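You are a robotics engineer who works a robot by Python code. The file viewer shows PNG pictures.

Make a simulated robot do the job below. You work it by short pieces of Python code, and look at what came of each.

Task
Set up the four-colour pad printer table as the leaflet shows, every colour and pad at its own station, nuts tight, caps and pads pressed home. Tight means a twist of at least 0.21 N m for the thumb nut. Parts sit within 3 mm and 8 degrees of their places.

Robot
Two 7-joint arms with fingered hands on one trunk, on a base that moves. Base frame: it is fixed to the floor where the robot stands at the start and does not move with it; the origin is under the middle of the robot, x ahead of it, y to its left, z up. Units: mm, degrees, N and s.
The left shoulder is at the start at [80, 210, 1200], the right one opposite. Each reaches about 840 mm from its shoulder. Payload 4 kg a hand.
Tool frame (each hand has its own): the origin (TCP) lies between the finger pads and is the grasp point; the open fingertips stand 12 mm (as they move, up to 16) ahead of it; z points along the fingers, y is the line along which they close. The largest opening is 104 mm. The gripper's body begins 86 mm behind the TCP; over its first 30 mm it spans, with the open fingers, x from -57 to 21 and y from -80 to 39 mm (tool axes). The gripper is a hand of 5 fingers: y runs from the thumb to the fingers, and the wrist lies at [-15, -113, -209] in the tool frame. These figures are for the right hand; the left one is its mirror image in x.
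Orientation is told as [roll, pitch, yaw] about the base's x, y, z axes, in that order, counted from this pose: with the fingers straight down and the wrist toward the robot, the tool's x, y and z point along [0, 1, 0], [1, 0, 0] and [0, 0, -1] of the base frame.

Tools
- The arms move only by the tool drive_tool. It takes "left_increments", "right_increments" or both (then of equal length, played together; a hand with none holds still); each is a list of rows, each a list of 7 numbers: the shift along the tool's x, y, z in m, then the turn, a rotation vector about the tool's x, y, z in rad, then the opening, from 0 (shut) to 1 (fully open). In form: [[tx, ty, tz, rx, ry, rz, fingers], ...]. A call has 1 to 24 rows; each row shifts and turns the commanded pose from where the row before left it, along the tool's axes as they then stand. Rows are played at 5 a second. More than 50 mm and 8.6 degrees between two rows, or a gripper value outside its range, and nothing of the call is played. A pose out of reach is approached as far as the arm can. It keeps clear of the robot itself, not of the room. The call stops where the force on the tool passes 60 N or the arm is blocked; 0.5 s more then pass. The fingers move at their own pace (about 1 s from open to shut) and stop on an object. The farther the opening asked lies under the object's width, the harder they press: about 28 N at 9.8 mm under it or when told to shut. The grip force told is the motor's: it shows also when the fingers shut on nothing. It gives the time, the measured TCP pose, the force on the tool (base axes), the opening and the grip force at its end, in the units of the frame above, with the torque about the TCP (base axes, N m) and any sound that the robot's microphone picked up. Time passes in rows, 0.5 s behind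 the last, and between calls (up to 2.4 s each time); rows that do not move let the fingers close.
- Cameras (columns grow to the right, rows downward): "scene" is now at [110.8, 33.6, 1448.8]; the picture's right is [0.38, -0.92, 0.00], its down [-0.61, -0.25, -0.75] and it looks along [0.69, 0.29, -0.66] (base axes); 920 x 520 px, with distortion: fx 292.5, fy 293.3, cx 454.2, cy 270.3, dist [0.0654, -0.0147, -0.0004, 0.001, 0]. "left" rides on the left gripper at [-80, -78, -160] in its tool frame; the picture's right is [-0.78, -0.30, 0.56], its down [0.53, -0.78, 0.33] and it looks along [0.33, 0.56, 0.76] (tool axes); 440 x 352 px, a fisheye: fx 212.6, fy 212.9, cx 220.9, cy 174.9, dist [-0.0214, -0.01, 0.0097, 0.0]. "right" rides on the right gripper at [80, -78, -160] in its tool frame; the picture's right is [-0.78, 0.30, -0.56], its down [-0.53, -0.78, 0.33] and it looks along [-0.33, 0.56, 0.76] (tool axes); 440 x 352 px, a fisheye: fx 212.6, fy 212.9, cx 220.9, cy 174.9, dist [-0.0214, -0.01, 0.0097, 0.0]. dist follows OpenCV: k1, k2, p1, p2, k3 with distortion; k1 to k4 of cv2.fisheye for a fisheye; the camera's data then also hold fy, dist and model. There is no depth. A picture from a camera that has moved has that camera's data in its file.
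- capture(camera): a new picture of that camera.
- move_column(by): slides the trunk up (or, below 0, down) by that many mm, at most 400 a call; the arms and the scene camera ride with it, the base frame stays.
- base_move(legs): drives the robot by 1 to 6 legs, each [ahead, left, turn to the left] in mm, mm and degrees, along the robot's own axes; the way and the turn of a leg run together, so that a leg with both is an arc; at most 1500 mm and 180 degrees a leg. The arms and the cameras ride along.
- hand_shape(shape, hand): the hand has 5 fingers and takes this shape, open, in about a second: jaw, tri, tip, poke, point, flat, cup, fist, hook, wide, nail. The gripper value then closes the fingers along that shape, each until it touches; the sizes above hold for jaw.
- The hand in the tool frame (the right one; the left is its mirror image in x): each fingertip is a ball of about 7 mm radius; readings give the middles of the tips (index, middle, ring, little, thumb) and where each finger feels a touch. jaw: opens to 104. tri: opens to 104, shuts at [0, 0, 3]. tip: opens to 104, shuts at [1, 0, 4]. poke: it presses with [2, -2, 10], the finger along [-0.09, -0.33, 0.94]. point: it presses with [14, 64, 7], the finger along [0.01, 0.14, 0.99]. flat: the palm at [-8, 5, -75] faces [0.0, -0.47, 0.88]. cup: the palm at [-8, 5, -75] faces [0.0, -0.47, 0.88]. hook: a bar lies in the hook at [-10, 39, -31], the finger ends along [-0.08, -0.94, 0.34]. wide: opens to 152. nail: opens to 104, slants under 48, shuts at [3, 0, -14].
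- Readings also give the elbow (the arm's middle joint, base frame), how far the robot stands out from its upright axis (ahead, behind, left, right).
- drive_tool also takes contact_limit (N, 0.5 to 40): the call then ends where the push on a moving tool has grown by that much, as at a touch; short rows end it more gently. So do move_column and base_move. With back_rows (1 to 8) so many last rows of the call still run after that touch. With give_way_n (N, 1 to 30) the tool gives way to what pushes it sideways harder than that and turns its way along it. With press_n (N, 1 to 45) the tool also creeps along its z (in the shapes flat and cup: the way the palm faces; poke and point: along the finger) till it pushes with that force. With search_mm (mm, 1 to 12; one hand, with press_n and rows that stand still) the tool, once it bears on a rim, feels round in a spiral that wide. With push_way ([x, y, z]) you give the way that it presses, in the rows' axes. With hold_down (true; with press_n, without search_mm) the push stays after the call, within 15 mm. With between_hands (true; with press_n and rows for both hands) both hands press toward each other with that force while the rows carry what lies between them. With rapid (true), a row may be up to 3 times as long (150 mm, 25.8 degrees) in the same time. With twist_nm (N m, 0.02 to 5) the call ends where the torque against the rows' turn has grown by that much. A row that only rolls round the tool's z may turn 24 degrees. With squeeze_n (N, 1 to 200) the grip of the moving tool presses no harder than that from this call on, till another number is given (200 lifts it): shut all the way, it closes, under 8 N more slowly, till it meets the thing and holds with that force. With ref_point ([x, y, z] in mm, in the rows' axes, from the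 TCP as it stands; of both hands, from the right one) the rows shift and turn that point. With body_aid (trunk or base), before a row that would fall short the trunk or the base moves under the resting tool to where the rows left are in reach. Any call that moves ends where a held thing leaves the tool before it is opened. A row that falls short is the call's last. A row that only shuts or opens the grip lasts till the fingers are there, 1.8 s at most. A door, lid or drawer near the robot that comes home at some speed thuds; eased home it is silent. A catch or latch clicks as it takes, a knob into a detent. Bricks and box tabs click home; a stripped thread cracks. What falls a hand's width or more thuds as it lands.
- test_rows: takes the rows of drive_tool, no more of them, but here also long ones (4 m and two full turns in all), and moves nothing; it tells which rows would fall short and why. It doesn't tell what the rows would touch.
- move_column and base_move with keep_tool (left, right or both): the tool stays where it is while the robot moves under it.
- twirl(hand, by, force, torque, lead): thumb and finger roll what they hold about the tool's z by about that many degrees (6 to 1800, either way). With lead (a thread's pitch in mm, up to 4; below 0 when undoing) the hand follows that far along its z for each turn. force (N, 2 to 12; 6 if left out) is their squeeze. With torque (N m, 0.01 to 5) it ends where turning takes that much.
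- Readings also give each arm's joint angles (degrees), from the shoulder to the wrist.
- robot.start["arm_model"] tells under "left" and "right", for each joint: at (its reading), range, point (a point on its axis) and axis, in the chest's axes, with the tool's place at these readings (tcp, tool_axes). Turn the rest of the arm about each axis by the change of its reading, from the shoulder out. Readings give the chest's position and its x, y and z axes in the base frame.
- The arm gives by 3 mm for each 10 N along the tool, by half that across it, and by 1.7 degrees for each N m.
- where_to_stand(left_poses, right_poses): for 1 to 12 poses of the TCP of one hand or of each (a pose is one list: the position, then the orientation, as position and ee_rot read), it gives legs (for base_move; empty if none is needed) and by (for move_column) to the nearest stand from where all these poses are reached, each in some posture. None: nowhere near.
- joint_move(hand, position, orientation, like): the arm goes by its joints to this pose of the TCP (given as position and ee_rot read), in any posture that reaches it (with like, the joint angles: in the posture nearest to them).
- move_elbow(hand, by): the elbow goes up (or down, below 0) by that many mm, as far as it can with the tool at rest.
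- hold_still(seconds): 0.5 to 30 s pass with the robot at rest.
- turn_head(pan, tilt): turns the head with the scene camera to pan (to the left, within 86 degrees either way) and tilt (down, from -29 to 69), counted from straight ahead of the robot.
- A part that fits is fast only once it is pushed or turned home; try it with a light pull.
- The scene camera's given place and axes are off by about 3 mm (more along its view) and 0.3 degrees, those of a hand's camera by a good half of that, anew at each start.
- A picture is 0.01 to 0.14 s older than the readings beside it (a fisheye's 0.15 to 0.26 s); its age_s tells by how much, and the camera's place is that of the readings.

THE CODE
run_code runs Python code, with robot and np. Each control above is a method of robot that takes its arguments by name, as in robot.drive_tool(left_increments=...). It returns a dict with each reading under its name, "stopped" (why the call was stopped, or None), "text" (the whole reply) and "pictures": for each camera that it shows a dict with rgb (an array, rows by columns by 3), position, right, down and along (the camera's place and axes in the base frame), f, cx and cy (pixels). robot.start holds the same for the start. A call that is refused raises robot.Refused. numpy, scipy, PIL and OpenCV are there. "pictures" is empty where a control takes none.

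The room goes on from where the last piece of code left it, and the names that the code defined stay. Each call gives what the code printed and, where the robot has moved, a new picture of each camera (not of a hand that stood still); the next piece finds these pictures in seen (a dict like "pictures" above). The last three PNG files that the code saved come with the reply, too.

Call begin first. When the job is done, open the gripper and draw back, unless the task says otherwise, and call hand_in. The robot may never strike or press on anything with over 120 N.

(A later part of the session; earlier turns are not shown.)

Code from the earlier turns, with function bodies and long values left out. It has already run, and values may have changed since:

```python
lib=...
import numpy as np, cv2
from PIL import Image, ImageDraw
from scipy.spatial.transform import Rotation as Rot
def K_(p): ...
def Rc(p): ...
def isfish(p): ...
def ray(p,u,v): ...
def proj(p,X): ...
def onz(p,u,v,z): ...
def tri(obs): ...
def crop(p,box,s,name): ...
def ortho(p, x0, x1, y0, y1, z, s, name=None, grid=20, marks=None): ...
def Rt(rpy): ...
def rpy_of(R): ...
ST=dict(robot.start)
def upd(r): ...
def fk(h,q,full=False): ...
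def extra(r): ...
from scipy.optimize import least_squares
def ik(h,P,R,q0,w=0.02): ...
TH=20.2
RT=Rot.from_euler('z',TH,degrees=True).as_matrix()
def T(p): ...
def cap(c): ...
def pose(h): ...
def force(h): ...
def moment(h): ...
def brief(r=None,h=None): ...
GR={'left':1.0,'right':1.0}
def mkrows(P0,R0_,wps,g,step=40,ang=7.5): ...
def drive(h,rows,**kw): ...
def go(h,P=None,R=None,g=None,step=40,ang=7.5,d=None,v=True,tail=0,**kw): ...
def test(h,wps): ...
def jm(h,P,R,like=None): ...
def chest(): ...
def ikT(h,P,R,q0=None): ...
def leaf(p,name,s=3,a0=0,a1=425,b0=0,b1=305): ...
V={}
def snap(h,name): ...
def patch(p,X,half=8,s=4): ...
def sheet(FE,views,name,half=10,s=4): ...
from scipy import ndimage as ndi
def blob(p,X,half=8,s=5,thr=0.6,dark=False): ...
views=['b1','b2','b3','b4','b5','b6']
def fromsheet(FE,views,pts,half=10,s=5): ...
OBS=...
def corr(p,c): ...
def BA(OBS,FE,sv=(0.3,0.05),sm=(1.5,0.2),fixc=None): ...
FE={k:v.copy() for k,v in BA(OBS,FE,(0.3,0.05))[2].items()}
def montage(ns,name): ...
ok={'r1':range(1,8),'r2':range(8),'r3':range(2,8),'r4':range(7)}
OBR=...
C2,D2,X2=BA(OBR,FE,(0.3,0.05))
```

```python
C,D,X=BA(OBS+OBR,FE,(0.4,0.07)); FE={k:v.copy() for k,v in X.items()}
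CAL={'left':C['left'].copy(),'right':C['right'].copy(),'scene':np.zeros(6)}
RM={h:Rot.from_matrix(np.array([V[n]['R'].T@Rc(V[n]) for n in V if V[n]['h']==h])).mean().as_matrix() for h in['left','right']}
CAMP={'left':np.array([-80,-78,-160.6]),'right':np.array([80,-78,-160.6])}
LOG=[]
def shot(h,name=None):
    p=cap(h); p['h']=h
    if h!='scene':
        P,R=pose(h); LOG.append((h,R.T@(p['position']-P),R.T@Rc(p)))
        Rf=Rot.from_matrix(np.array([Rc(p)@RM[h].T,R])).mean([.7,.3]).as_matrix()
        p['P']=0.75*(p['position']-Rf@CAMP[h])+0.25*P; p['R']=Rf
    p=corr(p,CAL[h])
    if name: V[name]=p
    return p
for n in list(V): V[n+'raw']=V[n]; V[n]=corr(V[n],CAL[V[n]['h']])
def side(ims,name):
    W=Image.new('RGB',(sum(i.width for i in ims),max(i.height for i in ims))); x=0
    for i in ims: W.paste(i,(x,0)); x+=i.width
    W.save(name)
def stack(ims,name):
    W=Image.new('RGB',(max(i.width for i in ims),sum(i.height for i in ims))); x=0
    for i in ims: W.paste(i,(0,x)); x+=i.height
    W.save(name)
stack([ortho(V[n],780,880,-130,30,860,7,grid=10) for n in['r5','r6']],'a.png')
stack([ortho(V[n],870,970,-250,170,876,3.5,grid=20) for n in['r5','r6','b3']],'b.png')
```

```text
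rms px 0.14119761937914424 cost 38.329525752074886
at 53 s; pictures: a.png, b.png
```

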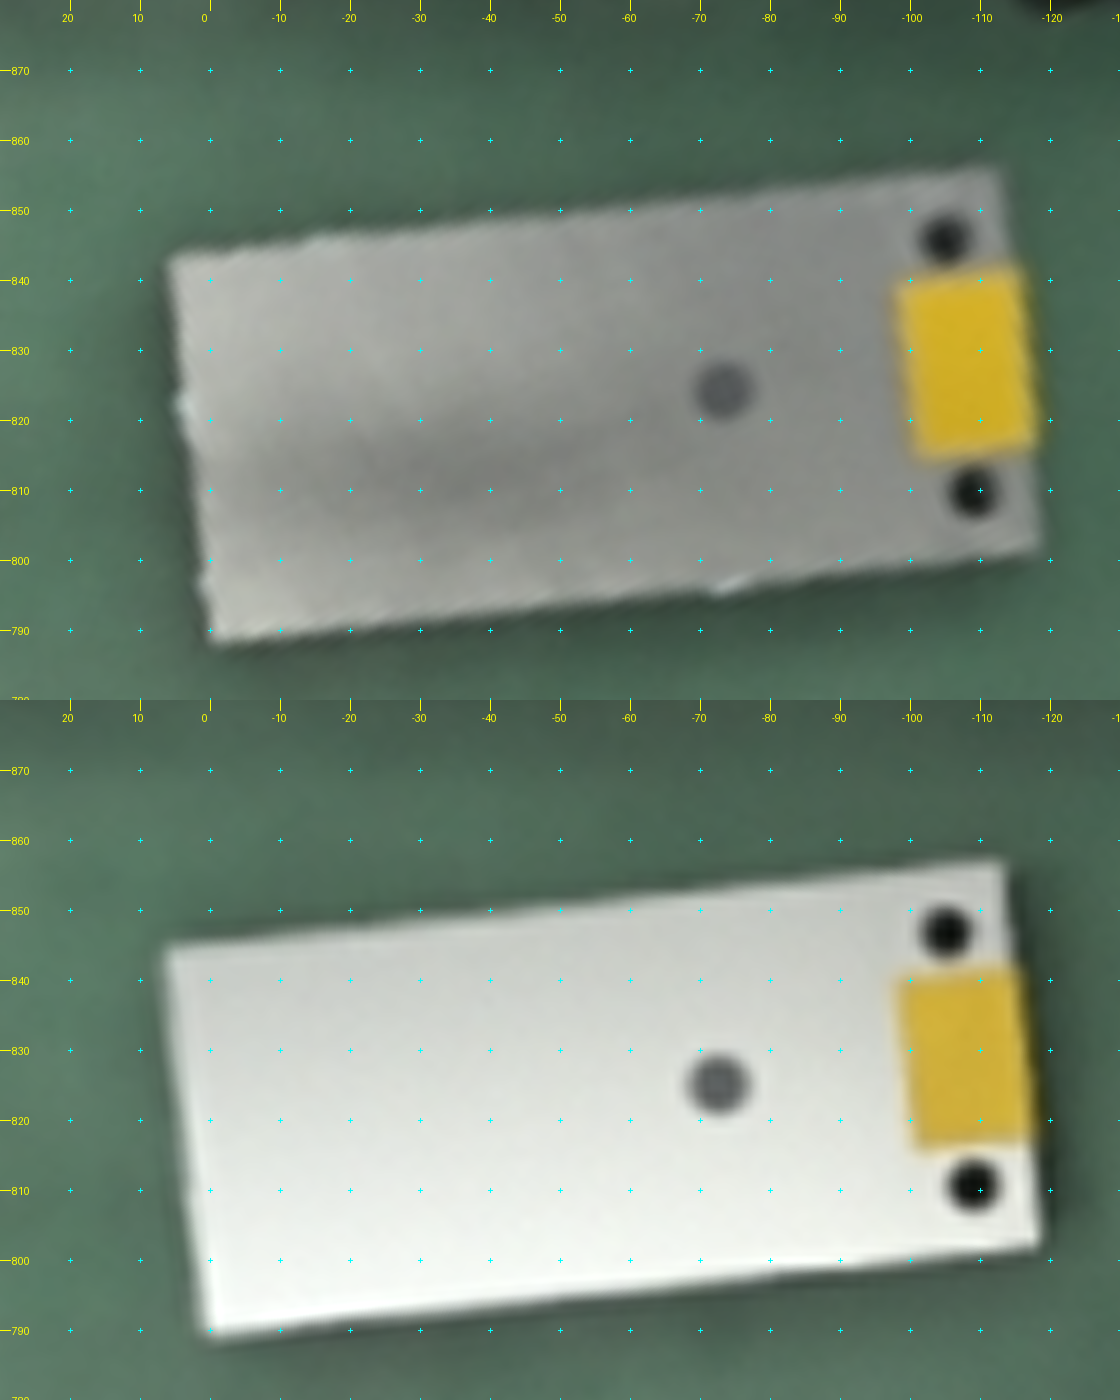

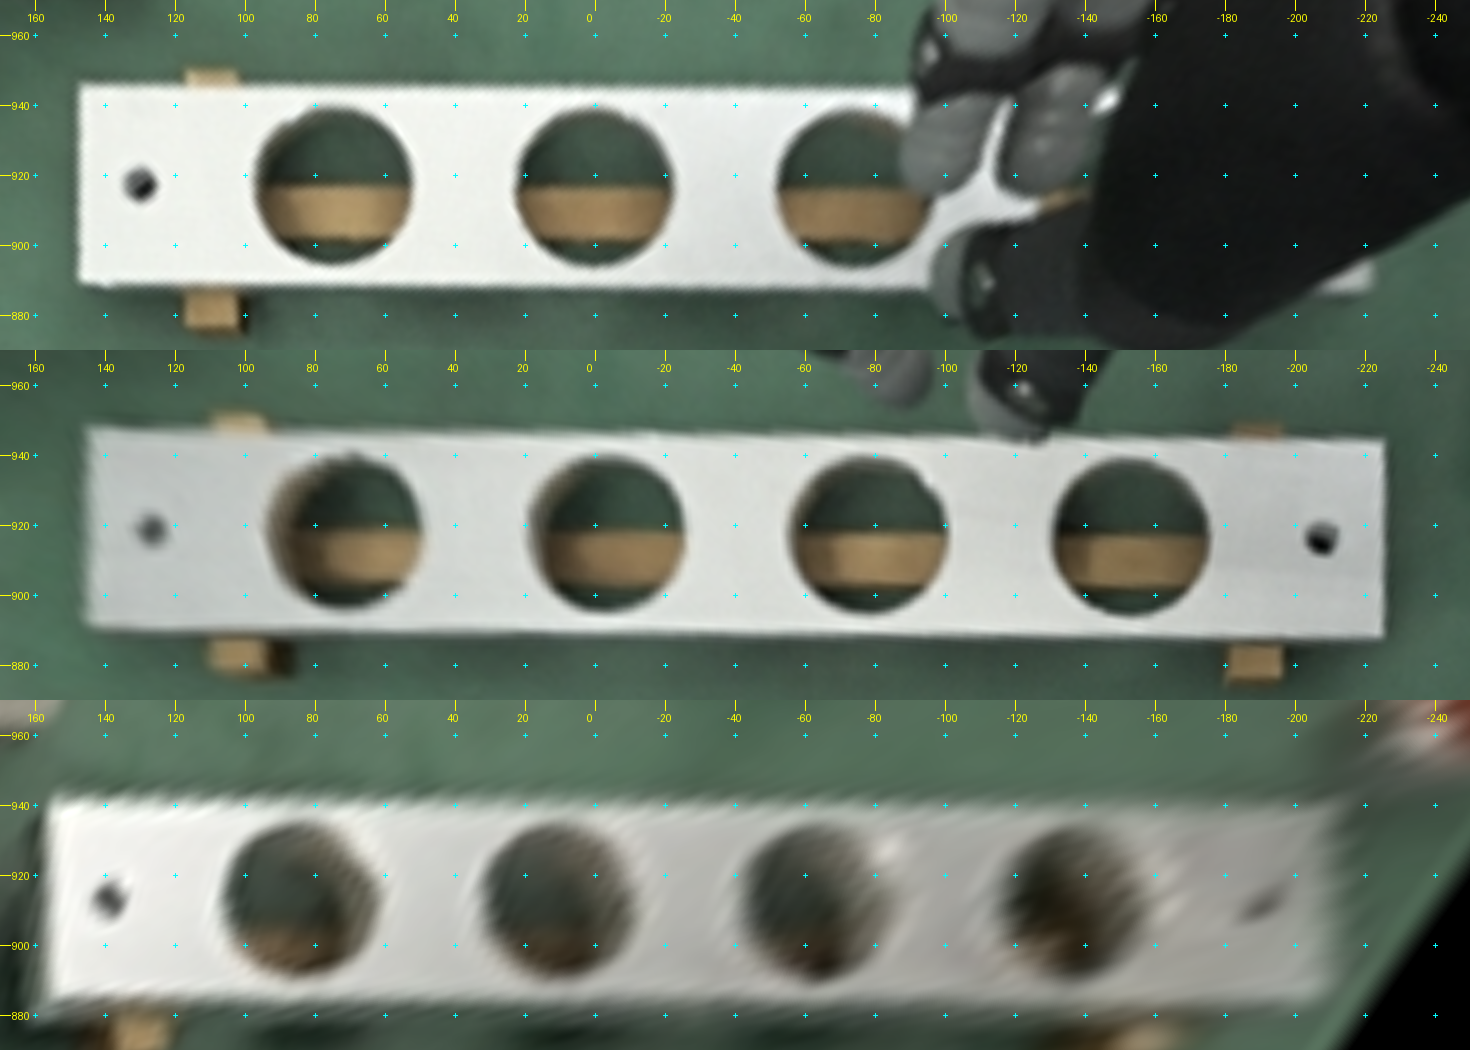

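```python
go('right',[720,-140,1000],[0,0,0],v=False)
r=upd(robot.hand_shape(shape='tri',hand='right')); GR['right']=1.0
print(r['right_fingertips'],r['right_width'])
for g in [0.8,0.7,0.6,0.5]:
    r=go('right',g=g,tail=4,v=False); print(g,r['right_width'],r['right_fingertips'])
r=go('right',g=0.68,tail=2,v=False)
go('right',[720,-140,885],[0,0,0])
r=go('right',d=[0,0,-30],step=2,contact_limit=3)
print(r['right_fingertips'])
p=shot('right'); print(p['P'])
```

```text
[[7.4, 55.0, 4.0], [-9.2, 57.4, 3.7], [-24.7, -8.2, -50.8], [-35.7, -9.3, -57.6], [-0.7, -58.7, 1.8]] 95.6
0.8 82.7 [[9.2, 48.4, 3.4], [-8.0, 47.8, 3.4], [-25.1, -7.3, -55.0], [-36.3, -7.8, -62.6], [0.2, -50.3, 3.0]]
0.7 72.1 [[9.0, 43.1, 3.7], [-8.0, 43.1, 4.0], [-25.2, -7.5, -56.4], [-36.3, -7.8, -62.6], [0.1, -43.9, 2.8]]
0.6 62.7 [[9.0, 39.1, 3.3], [-8.2, 39.2, 3.5], [-25.2, -7.5, -56.4], [-36.3, -7.8, -62.6], [-0.1, -39.7, 2.7]]
0.5 51.5 [[9.1, 33.5, 4.4], [-7.6, 32.4, 4.2], [-25.2, -7.5, -56.4], [-36.3, -7.8, -62.6], [-0.3, -34.3, 3.0]]
right p [ 719.1 -138.1  882.3] rot [-0.2  0.1 -0.1] F [-0.6 -0.1  0.6] M [0.   0.01 0.02] w 71.1 g 0.2 q [ 84  43 -90 100  34 -61  15]
  | right joints allow a turn about the tool's z of: [90.0, -180.0]
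right p [ 719.  -137.1  861.6] rot [-0.2  0.  -0.1] F [-0.3  0.   1. ] M [-0.07 -0.07  0.03] w 71.0 g 0.0 q [ 84  41 -91  97  32 -58  14]
STOPPED: stopped in row 14 (right hand): the force on the tool changed by as much as was asked; the commanded pose now lies on the row's line, as far along as the tool got
  | right_touch: [-, [-11.9, 43.2, 12.6], -, -, -]
  | right joints allow a turn about the tool's z of: [100.0, -180.0]
  | stopped in row 14 (right hand): the force on the tool changed by as much as was asked; the commanded pose now lies on the row's line, as far along as the tool got
[[8.5, 41.4, 3.3], [-7.2, 42.6, 4.0], [-25.2, -7.5, -56.4], [-36.3, -7.8, -62.6], [0.2, -44.1, 3.8]]
[ 719.61 -136.78  862.12]
at 68 s; pictures: scene, right
```

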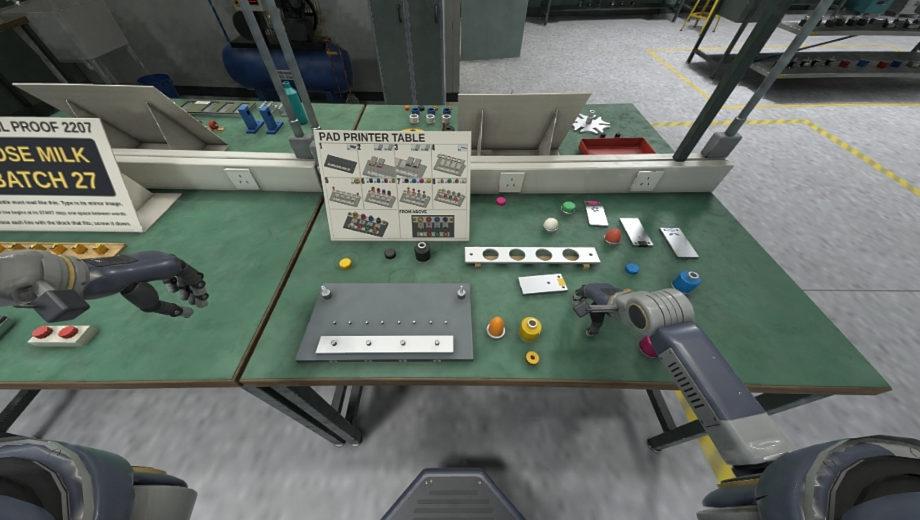

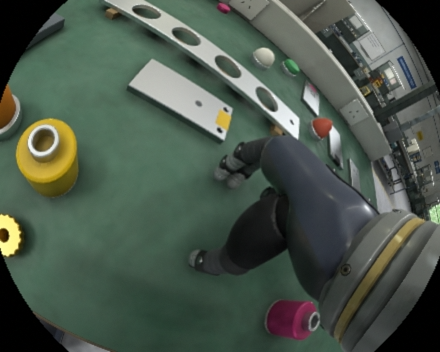

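```python
go('right',d=[0,0,140],v=False)
go('right',[720,-100,1060],[0,0,0],v=False)
R=Rot.from_euler('y',25,degrees=True).as_matrix()@Rt([0,0,95])
print(ikT('right',[680,-60,1060],R))
go('right',[680,-60,1060],R,tail=2)
p=shot('right'); crop(p,(0,0,440,352),3,'a.png')
r=upd(robot.turn_head(pan=0,tilt=69))
```

```text
(array([  45.,   74.,  -66.,   61.,  110., -114.,  -61.]), np.float64(0.0), array([ 507., -242., 1170.]))
right p [ 679.2  -62.1 1057.8] rot [24.6 -2.7 95. ] F [ 0.9 -0.2 -0.4] M [ 0.01  0.01 -0.01] w 71.7 g 0.1 q [  47   78  -74   62  117 -110  -64]
  | left_mean force: [0.06, -0.41, -0.17]
  | right_mean force: [-0.1, 0.32, 0.12]
  | right joints allow a turn about the tool's z of: [110.0, -30.0]
at 75 s; pictures: scene, right, a.png
```

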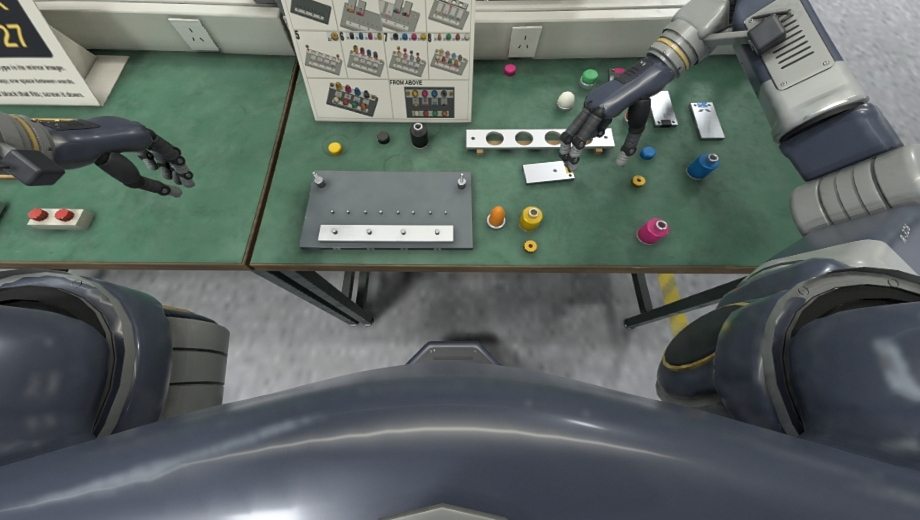

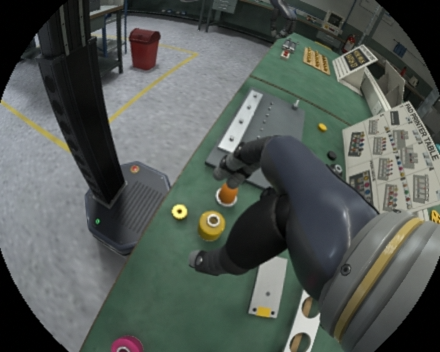

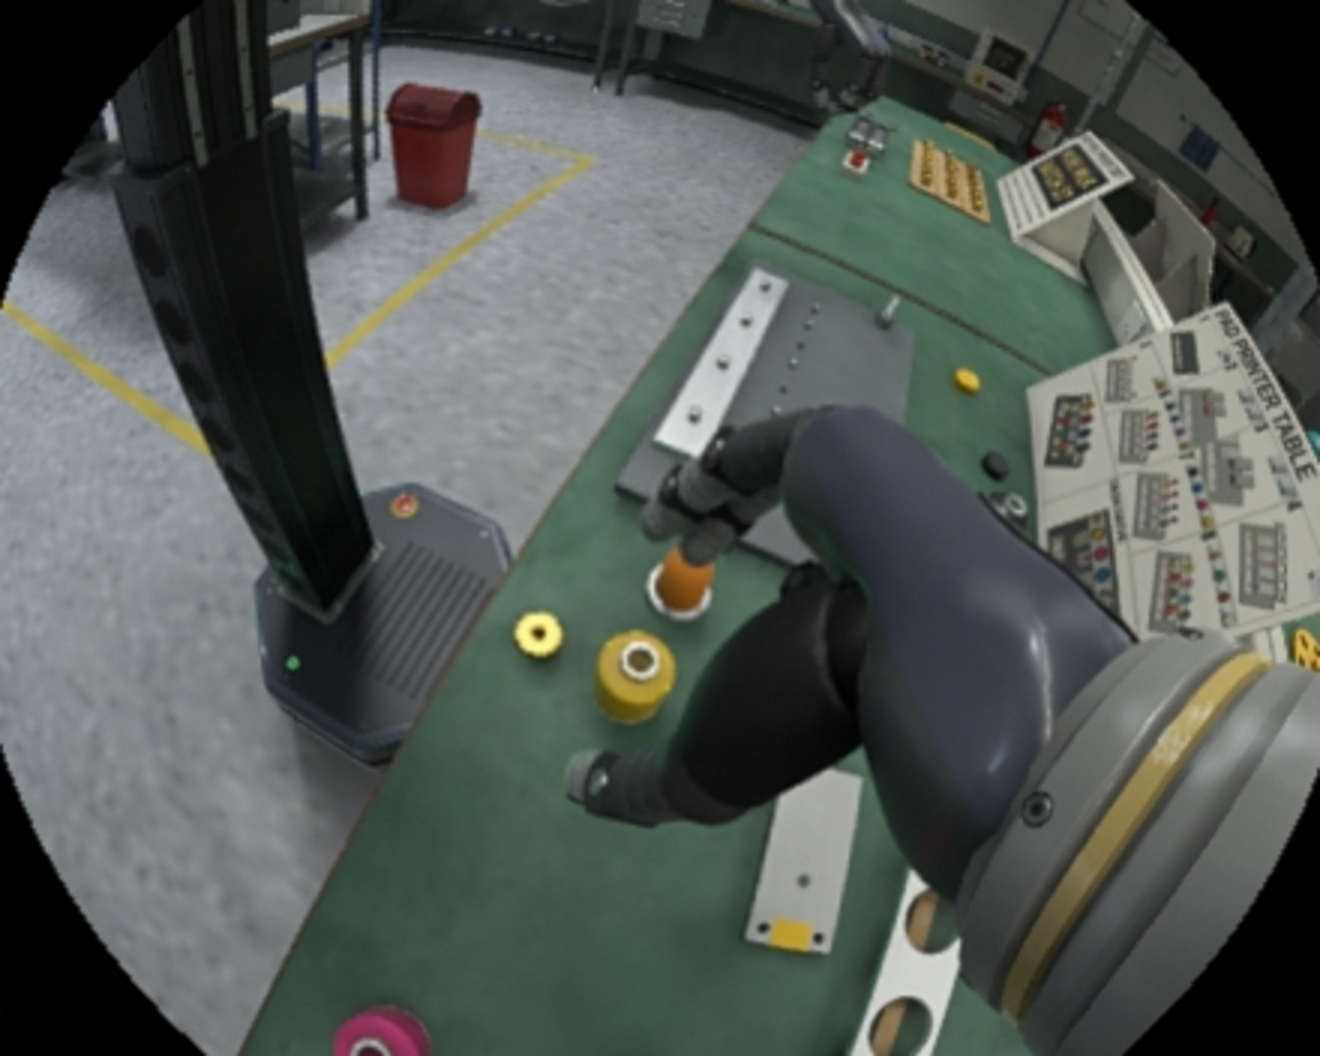

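```python
r=upd(robot.turn_head(pan=0,tilt=55))
go('right',[640,-280,1080],[0,0,20])
def base_pose():
    x,y,hd=ST['robot x, y, heading']; q=RT.T@np.array([x,y,0]); return q[0],q[1],hd-TH
def base_to(u,v,hd=0,**kw):
    c,A=chest(); h0=np.degrees(np.arctan2(A[1,0],A[0,0]))
    d=Rot.from_euler('z',-h0,degrees=True).apply([u-c[0],v-c[1],0])
    legs=[[float(d[0]),float(d[1]),0]]
    if abs(hd-h0)>1.5: legs.append([0,0,float(hd-h0)])
    r=upd(robot.base_move(legs=legs,**kw)); print('base',chest()[0].round(1),np.round(base_pose(),1),r['stopped']); extra(r); return r
base_to(320,30)
r=upd(robot.hand_shape(shape='tri',hand='left')); GR['left']=1.0
print(ikT('left',[823,-56,862],[0,0,6]),ikT('left',[745,446,880],[0,0,-90]))
go('left',[760,200,1040],[0,0,0],g=0.72,v=False)
go('left',[823,-60,940],[0,0,6],tail=3)
p=shot('left','y1'); print(p['P'])
ortho(p,770,890,-140,30,860,7,'a.png',grid=10)
```

```text
right p [ 640.2 -280.2 1082.6] rot [-0.2 -0.2 20. ] F [ 0.3 -0.4 -1. ] M [ 0.02 -0.02  0.01] w 71.7 g 0.1 q [ 99  78 -72  94  96 -75 -27]
  | right joints allow a turn about the tool's z of: [140.0, -100.0]
base [ 319.8   28.5 1257.7] [316.3  30.    0.3] None
(array([ -5.,  55., -81.,  70.,  17., -80.,  84.]), np.float64(0.0), array([ 639.,  239., 1082.])) (array([  69.,   61.,  -76.,   55.,   94.,  -95., -107.]), np.float64(0.0), array([ 468.,  491., 1109.]))
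left p [823.  -61.7 940.7] rot [-0.1 -0.1  6.1] F [-0.  -0.1 -0.4] M [-0.   -0.01 -0.03] w 74.4 g 0.1 q [ -4  65 -81  78  27 -89  85]
  | left_mean force: [0.2, -0.09, -0.24]
  | right_mean force: [0.07, -0.16, -0.09]
  | left joints allow a turn about the tool's z of: [150.0, -80.0]
[823.54 -62.06 940.21]
at 87 s; pictures: scene, right, left, a.png
```

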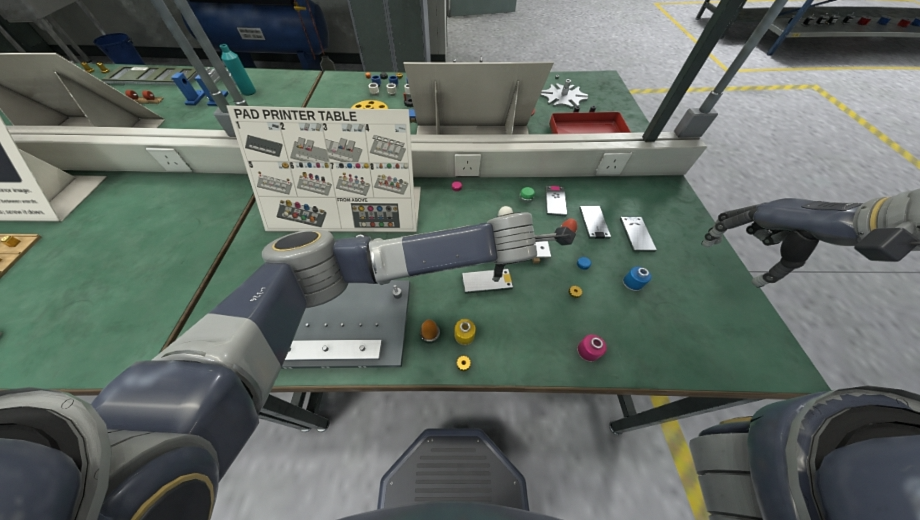

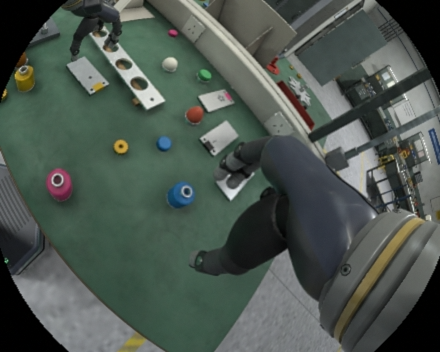

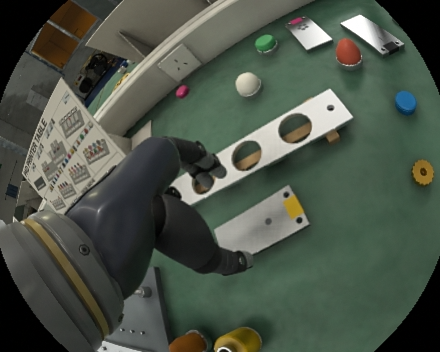

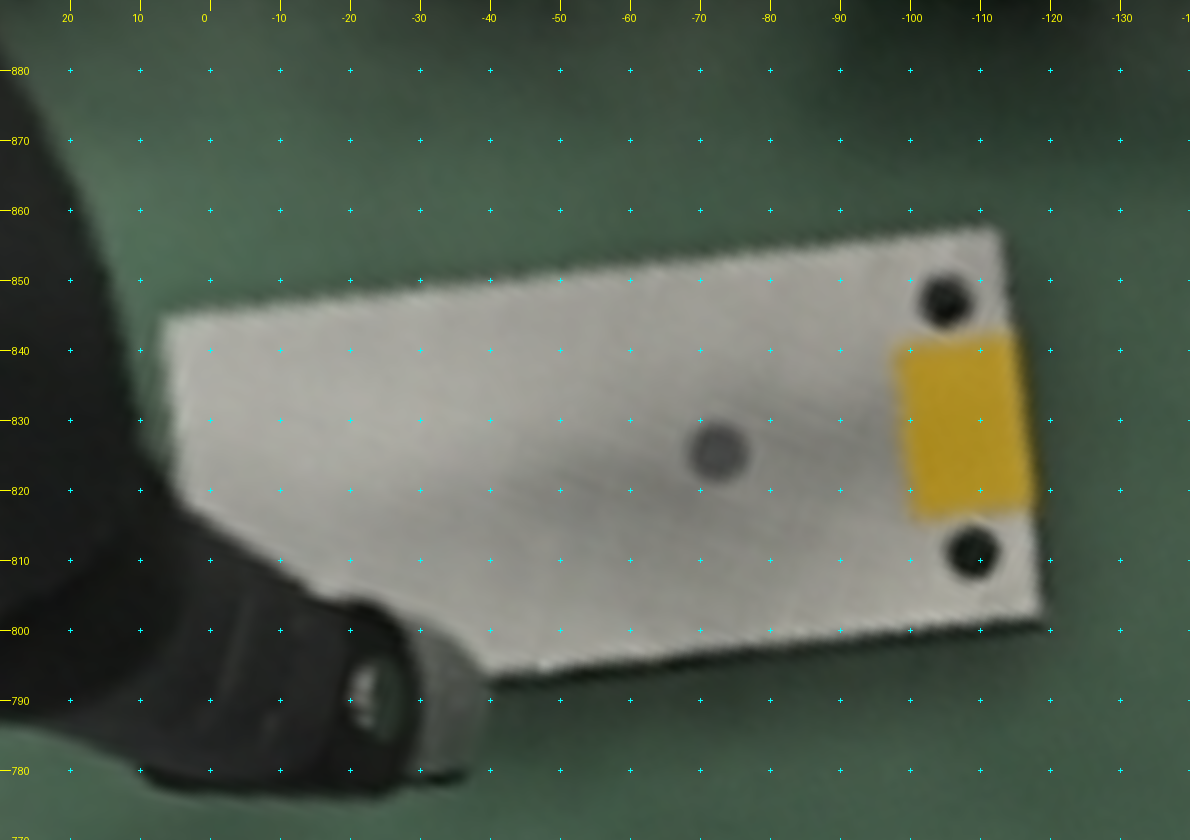

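```python
def fpose(h):
    p=shot(h); return p['P'],p['R']
def st(h,r=None):
    P,R=fpose(h)
    F=ST.get(h+'_mean force') if (r is not None and h+'_mean force' in r) else ST[h+'_force']
    print(h,'P',P.round(1),'rot',rpy_of(R).round(1),'F',(RT.T@np.array(F)).round(1),'M',moment(h).round(2),'w',ST[h+'_width'],'g',ST[h+'_grip_force'],'q',np.round(ST[h+'_joint angles']).astype(int))
    if r is not None:
        for l in r['text'].split('\n'):
            k=l.split(':')[0]
            if k not in robot.start and l.strip() and 'mean force' not in k and 'joints allow' not in k: print('  |',l)
def mv(h,P=None,R=None,g=None,step=40,ang=7.5,d=None,v=True,tail=2,via=[],**kw):
    P0,R0_=fpose(h)
    if d is not None: P=P0+np.array(d,float)
    if P is None:P=P0
    if R is None:R=R0_
    f=lambda R: Rt(R) if np.ndim(R)==1 else R
    if g is None:g=GR[h]
    rows=mkrows(P0,R0_,[(a,f(b)) for a,b in via]+[(P,f(R))],g,step,ang)+[[0,0,0,0,0,0,g]]*tail
    r=drive(h,rows,**kw)
    if v or r['stopped']: st(h,r)
    return r
def grip(h,g,n=4,**kw):
    r=drive(h,[[0,0,0,0,0,0,g]]*n,**kw); st(h,r); print('  tips',r[h+'_fingertips']); return r
mv('left',[823.9,-59,885],[0,0,6.1],step=20)
mv('left',[823.9,-59,863],[0,0,6.1],step=4,contact_limit=3)
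crop(shot('left'),(0,0,440,352),3,'a.png')
```

```text
left P [824.6 -57.4 885.8] rot [-0.1  0.   6.1] F [ 0.1 -0.3 -0.6] M [-0.01 -0.03  0.  ] w 74.4 g 0.0 q [ -4  60 -85  73  23 -82  87]
left P [824.6 -60.1 870.8] rot [-0.1  0.1  6.2] F [ 0.  -1.1  0.9] M [0.   0.01 0.01] w 74.4 g 0.0 q [ -5  60 -86  72  23 -81  88]
  | stopped in row 6 (left hand): the force on the tool changed by as much as was asked; the commanded pose now lies on the row's line, as far along as the tool got
at 90 s; pictures: scene, left, a.png
```

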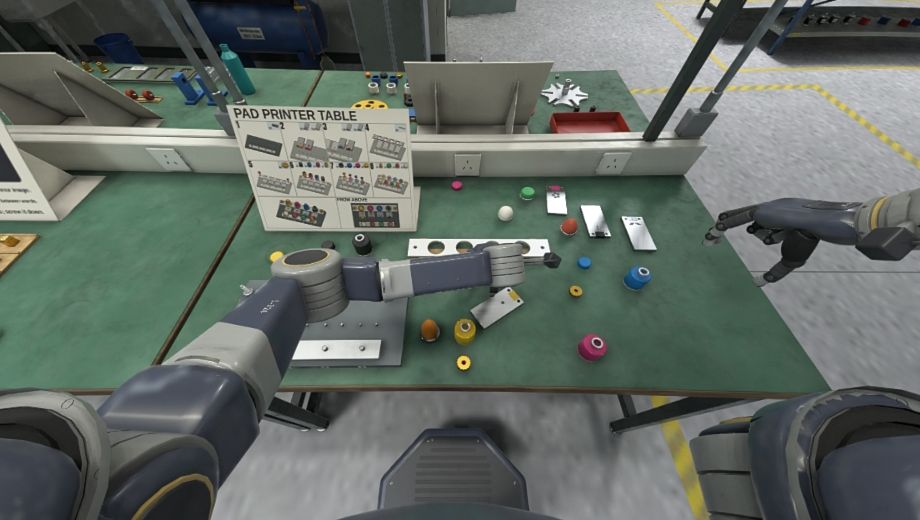

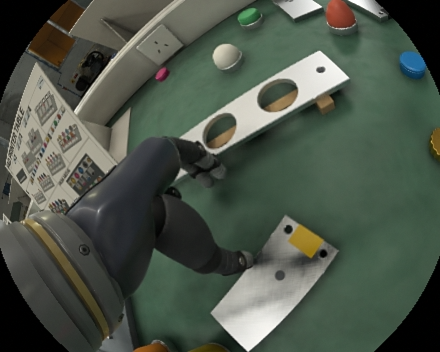

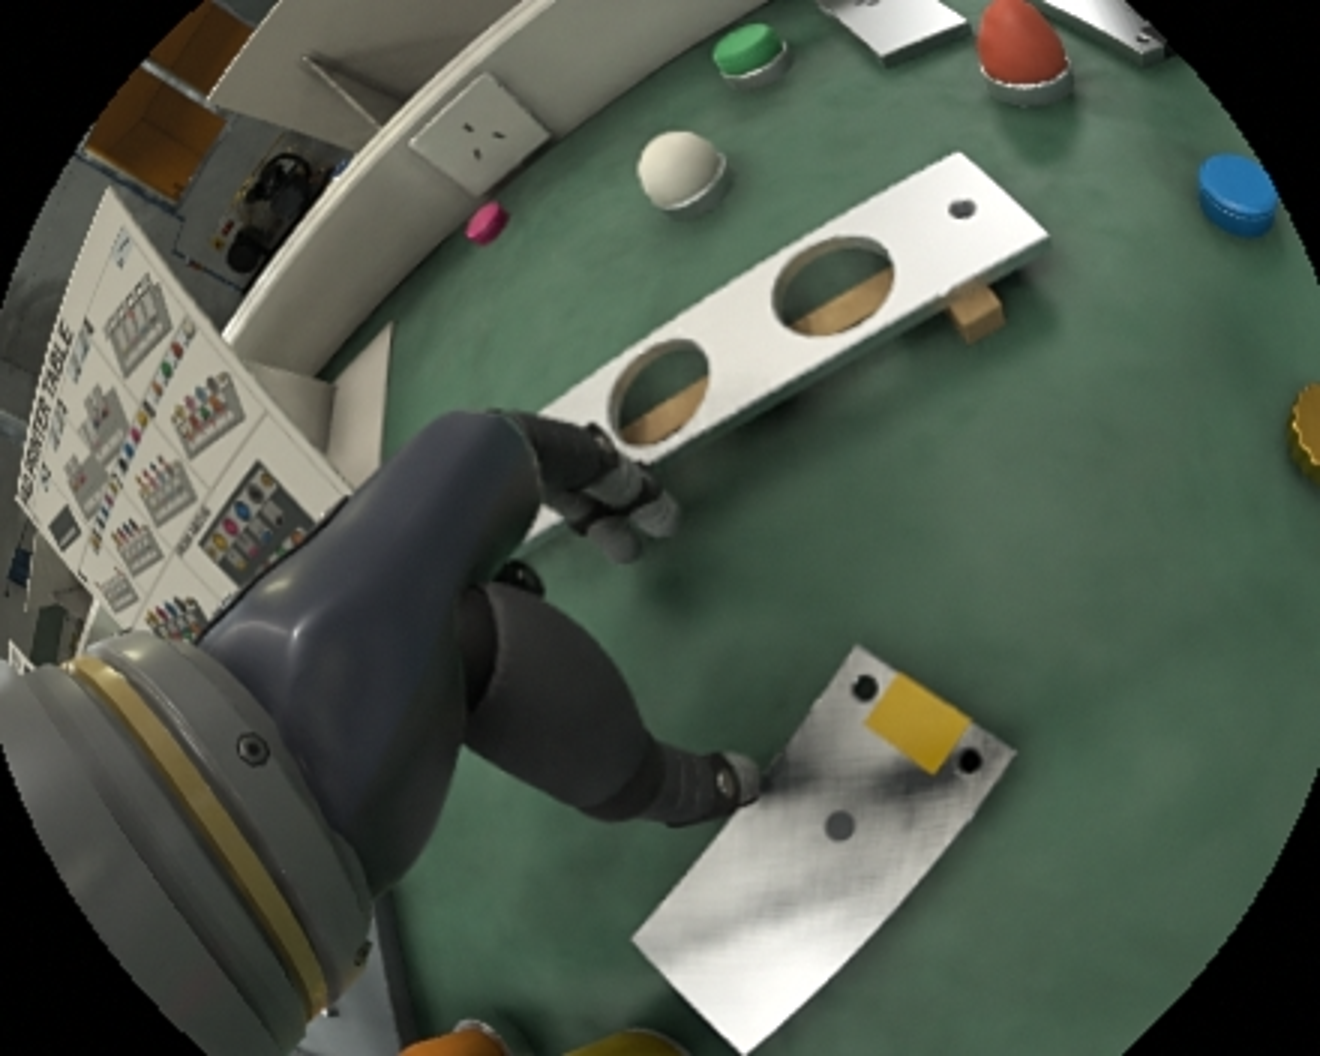

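```python
print(ST['text'])
mv('left',d=[0,0,25],step=8)
mv('left',[790,-40,950],[0,0,20],tail=3)
p=shot('left','y2'); ortho(p,680,860,-150,50,860,5,'a.png',grid=10)
```

```text
taken
left P [823.9 -59.7 895.4] rot [-0.1 -0.1  6.1] F [ 0.1 -0.3 -0. ] M [ 0.04  0.01 -0.03] w 74.4 g 0.1 q [ -4  61 -84  74  24 -84  87]
left P [789.9 -41.7 950. ] rot [-0.1  0.1 19.7] F [-0.4  0.1  0.4] M [ 0.    0.01 -0.02] w 74.4 g 0.1 q [  -6   64  -80   83   25 -103   98]
at 93 s; pictures: scene, left, a.png
```

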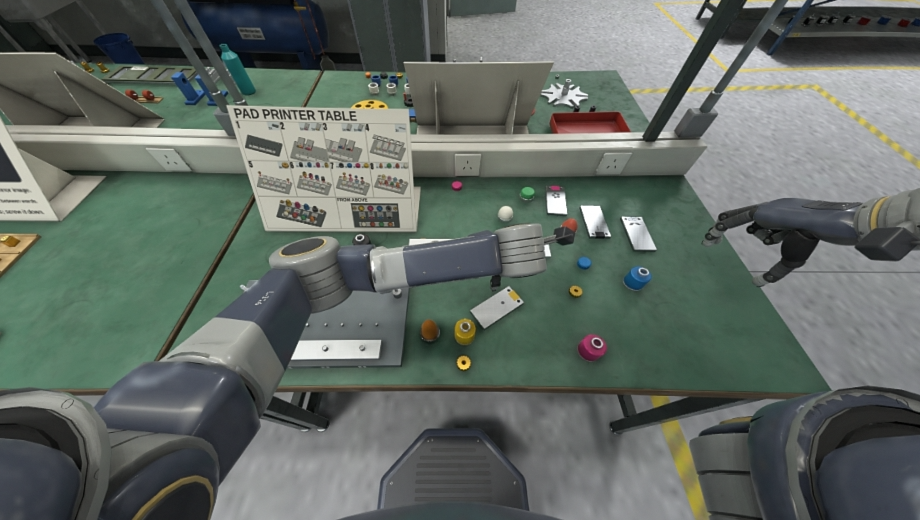

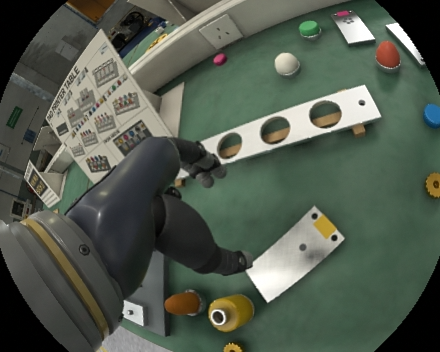

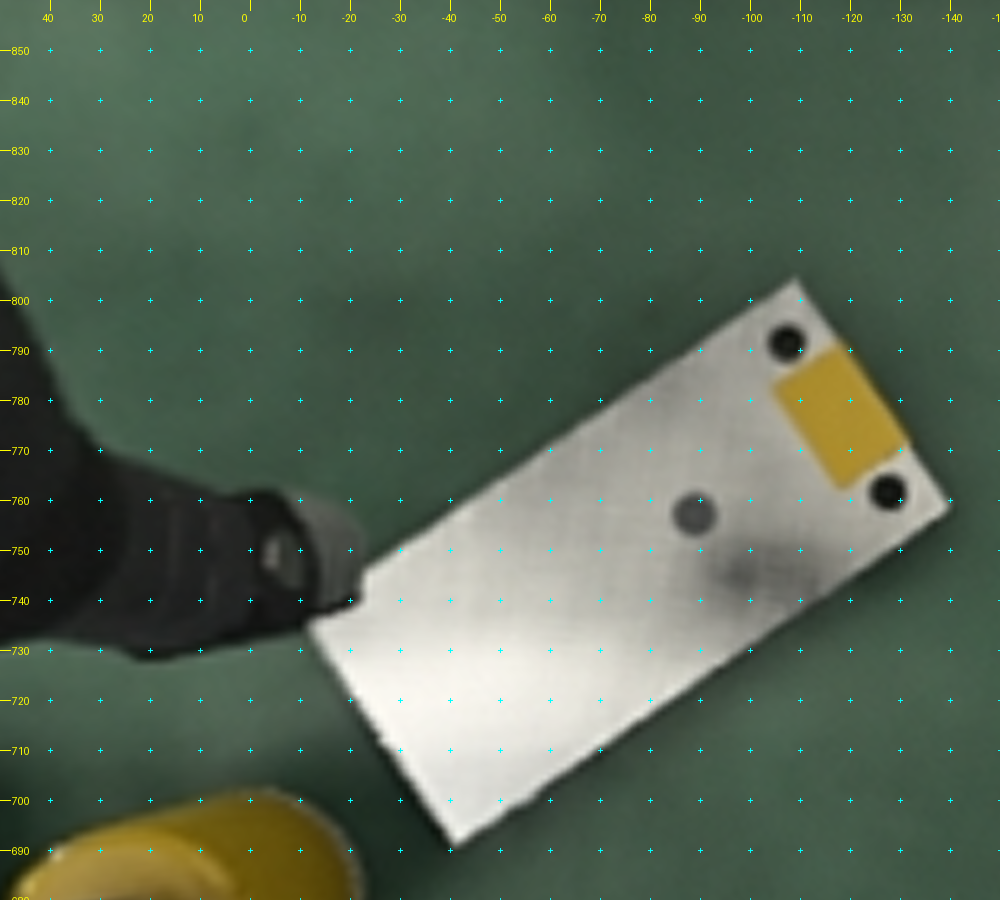

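```python
def holes(p,a,b,z,half=7):
    A=blob(p,np.array([a[0],a[1],z]),half=half,dark=True,thr=0.5); A=blob(p,A,half=6,dark=True,thr=0.5)
    B=blob(p,np.array([b[0],b[1],z]),half=half,dark=True,thr=0.5); B=blob(p,B,half=6,dark=True,thr=0.5)
    print('holes',A.round(1),B.round(1),'sep %.1f'%np.linalg.norm(A-B),'mid',((A+B)/2).round(1),'ang %.1f'%np.degrees(np.arctan2(A[1]-B[1],A[0]-B[0])))
    return A,B
A,B=holes(p,(791.5,-107.4),(761.5,-127.6),860)
print(ikT('left',[749.4,-77.3,863],[0,0,34]))
mv('left',[749.4,-77.3,930],[0,0,34],v=False)
mv('left',[749.4,-77.3,880],[0,0,34],step=15)
p=shot('left'); A,B=holes(p,A,B,860)
```

```text
holes [ 791.4 -107.5  860. ] [ 761.4 -127.7  860. ] sep 36.2 mid [ 776.4 -117.6  860. ] ang 34.0
(array([ -20.,   56.,  -79.,   66.,   22., -103.,  116.]), np.float64(0.0), array([ 634.,  172., 1086.]))
left P [750.  -79.8 882.1] rot [-0.  -0.1 34. ] F [ 0.1  0.2 -0.4] M [0.   0.01 0.01] w 74.4 g 0.1 q [ -21   58  -79   68   23 -105  116]
Traceback (most recent call last):
  File "code23", line 11, in <module>
    p=shot('left'); A,B=holes(p,A,B,860)
                        ~~~~~^^^^^^^^^^^
  File "code23", line 4, in holes
    B=blob(p,np.array([b[0],b[1],z]),half=half,dark=True,thr=0.5); B=blob(p,B,half=6,dark=True,thr=0.5)
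  File "code14", line 8, in blob
    i=np.unravel_index(np.argmax(a*m),a.shape); t=bg+thr*(a[i]-bg)
                                 ~^~
ValueError: operands could not be broadcast together with shapes (70,69) (70,70)
at 95 s; pictures: scene, left
```

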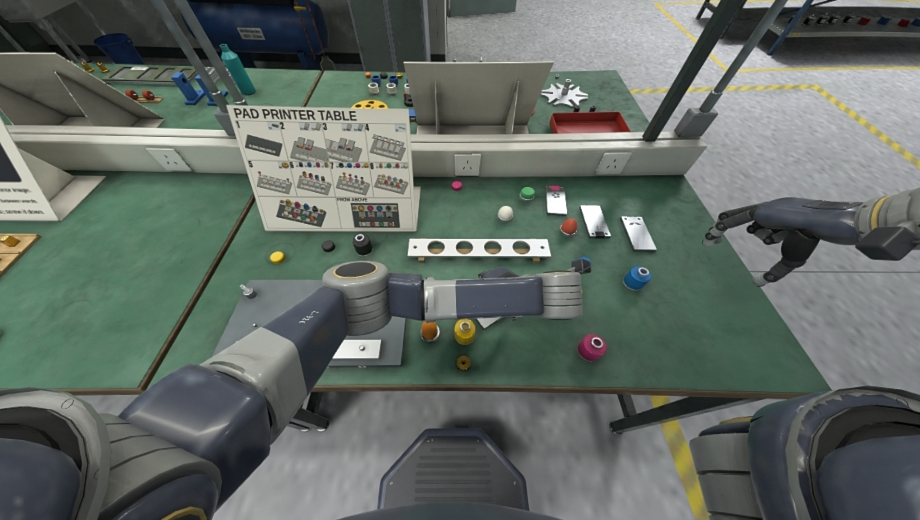

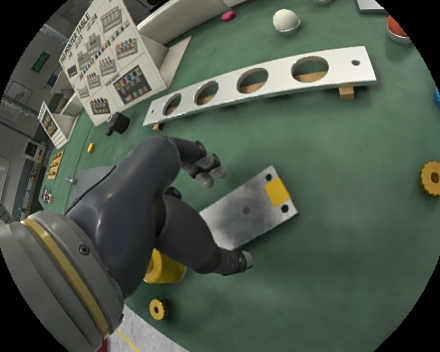

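```python
lib=lib.replace("H=int((x1-x0)*s);W=int((y1-y0)*s)","H=int(round((x1-x0)*s));W=int(round((y1-y0)*s))"); exec(lib)
p=shot('left'); A,B=holes(p,(791.5,-107.4),(761.5,-127.6),860)
mv('left',[749.4,-77.3,868],[0,0,34],step=5,contact_limit=3)
mv('left',[749.4,-77.3,863],[0,0,34],step=2,contact_limit=3)
p=shot('left'); A,B=holes(p,A,B,860)
```

```text
holes [ 793.7 -106.8  860. ] [ 763.8 -127.2  860. ] sep 36.2 mid [ 778.8 -117.   860. ] ang 34.3
left P [749.1 -75.6 867.8] rot [ 0.1  0.  34. ] F [-0.1 -0.3 -0.1] M [-0.03 -0.01  0.02] w 74.4 g 0.1 q [ -20   56  -79   67   22 -104  116]
left P [748.8 -77.4 862.7] rot [ 0.1  0.  34.1] F [-0.2 -0.   0.3] M [ 0.02 -0.01  0.  ] w 74.4 g 0.0 q [ -21   56  -79   66   22 -103  117]
holes [ 792.1 -106.   860. ] [ 762.3 -126.6  860. ] sep 36.2 mid [ 777.2 -116.3  860. ] ang 34.8
at 97 s; pictures: scene, left
```

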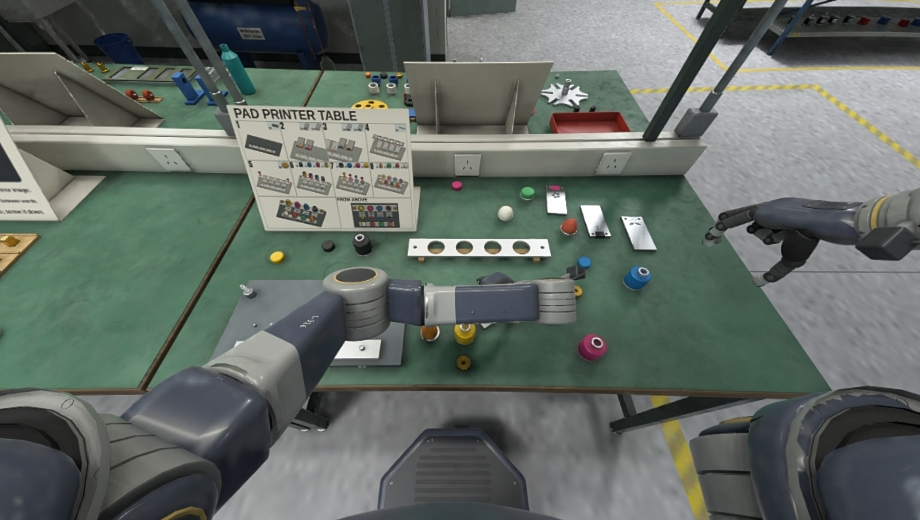

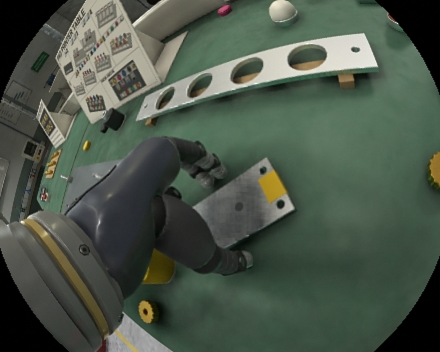

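```python
EST={}
def meas(h):
    p=cap(h); P,R=pose(h)
    Rf=Rot.from_matrix(np.array([Rc(p)@RM[h].T,R])).mean().as_matrix()
    return 0.5*(p['position']-Rf@CAMP[h])+0.5*P,Rf,p
def reset(h=None):
    for hh in ([h] if h else ['left','right']):
        P,R,_=meas(hh); EST[hh]=[P,R,0.35]
def fpose(h):
    if h not in EST: reset(h)
    return EST[h][0].copy(),EST[h][1].copy()
def shot(h,name=None):
    if h=='scene':
        p=cap(h)
    else:
        p=cap(h); P,R=fpose(h); p['P']=P;p['R']=R
        p['position']=P+R@CAMP[h]; p['right'],p['down'],p['along']=(R@RM[h]).T
    p['h']=h; p=corr(p,CAL[h])
    if name: V[name]=p
    return p
def drive(h,rows,**kw):
    r=None
    for i in range(0,len(rows),24):
        rr=rows[i:i+24]; P,R=fpose(h); var=EST[h][2]; Ps=P.copy()
        r=upd(robot.drive_tool(**{h+'_increments':rr},**kw)); GR[h]=rr[-1][6]
        L=0
        for w in rr:
            P=P+R@np.array(w[:3])*1000; R=R@Rot.from_rotvec(w[3:6]).as_matrix(); L+=np.linalg.norm(w[:3])*1000+np.linalg.norm(w[3:6])*200
        Pm,Rm,_=meas(h); var+=(0.004*L)**2+0.02
        e=Pm-P; k=var/(var+0.35); K=np.eye(3)*k
        if any(x in kw for x in('press_n','give_way_n','search_mm','body_aid','twist_nm','ref_point')) or np.linalg.norm(e)>3 and not r['stopped']:
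            K=np.eye(3); k=1
        elif r['stopped']:
            d=P-Ps
            if np.linalg.norm(d)>0.1:
                d/=np.linalg.norm(d); K=K+(1-k)*np.outer(d,d)
                if np.linalg.norm(e-d*(d@e))>3: K=np.eye(3);k=1
            else: K=np.eye(3);k=1
        P=P+K@e
        rv=Rot.from_matrix(R.T@Rm).as_rotvec(); kr=1 if np.degrees(np.linalg.norm(rv))>0.6 else max(k,0.4)
        R=R@Rot.from_rotvec(rv*kr).as_matrix()
        EST[h]=[P,R,(1-k)*var if k<1 else 0.35]
        if r['stopped']: break
    return r
_base_to=base_to
def base_to(*a,**k):
    r=_base_to(*a,**k); reset(); return r
def shape(h,s):
    r=upd(robot.hand_shape(shape=s,hand=h)); GR[h]=1.0; return r
def column(by,**k):
    r=upd(robot.move_column(by=by,**k)); reset(); print(chest()[0],r['stopped']); return r
reset()
r=grip('left',0.3,n=4)
mv('left',d=[0,0,12],step=4,tail=4)
print(ST['left_fingertips'])
p=shot('left'); crop(p,(140,100,340,300),5,'a.png')
```

```text
left P [748.6 -77.8 862.5] rot [ 0.   0.1 34. ] F [0.5 0.4 0.5] M [-0.01 -0.01 -0.01] w 44.6 g 28.1 q [ -21   56  -79   66   22 -103  116]
  | left_touch: [[-7.8, 27.9, 4.4], [8.0, 26.9, 3.7], -, -, [0.6, -29.2, 2.7]]
  tips [[-7.9, 32.2, 4.4], [9.0, 31.4, 4.1], [25.3, -7.2, -62.9], [35.6, -7.6, -67.4], [-0.7, -33.0, 3.4]]
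left P [748.7 -77.6 875.5] rot [ 0.   0.1 34.1] F [0.3 0.3 0.6] M [ 0.    0.   -0.05] w 28.7 g 0.0 q [ -20   57  -78   68   22 -105  116]
  | stopped in row 5 (left hand): the held thing left the tool; the commanded pose is now the measured one
[[-9.1, 23.6, 3.7], [9.0, 23.4, 3.9], [24.2, -7.7, -54.5], [36.2, -8.9, -60.6], [0.1, -22.6, 3.1]]
at 100 s; pictures: scene, left, a.png
```

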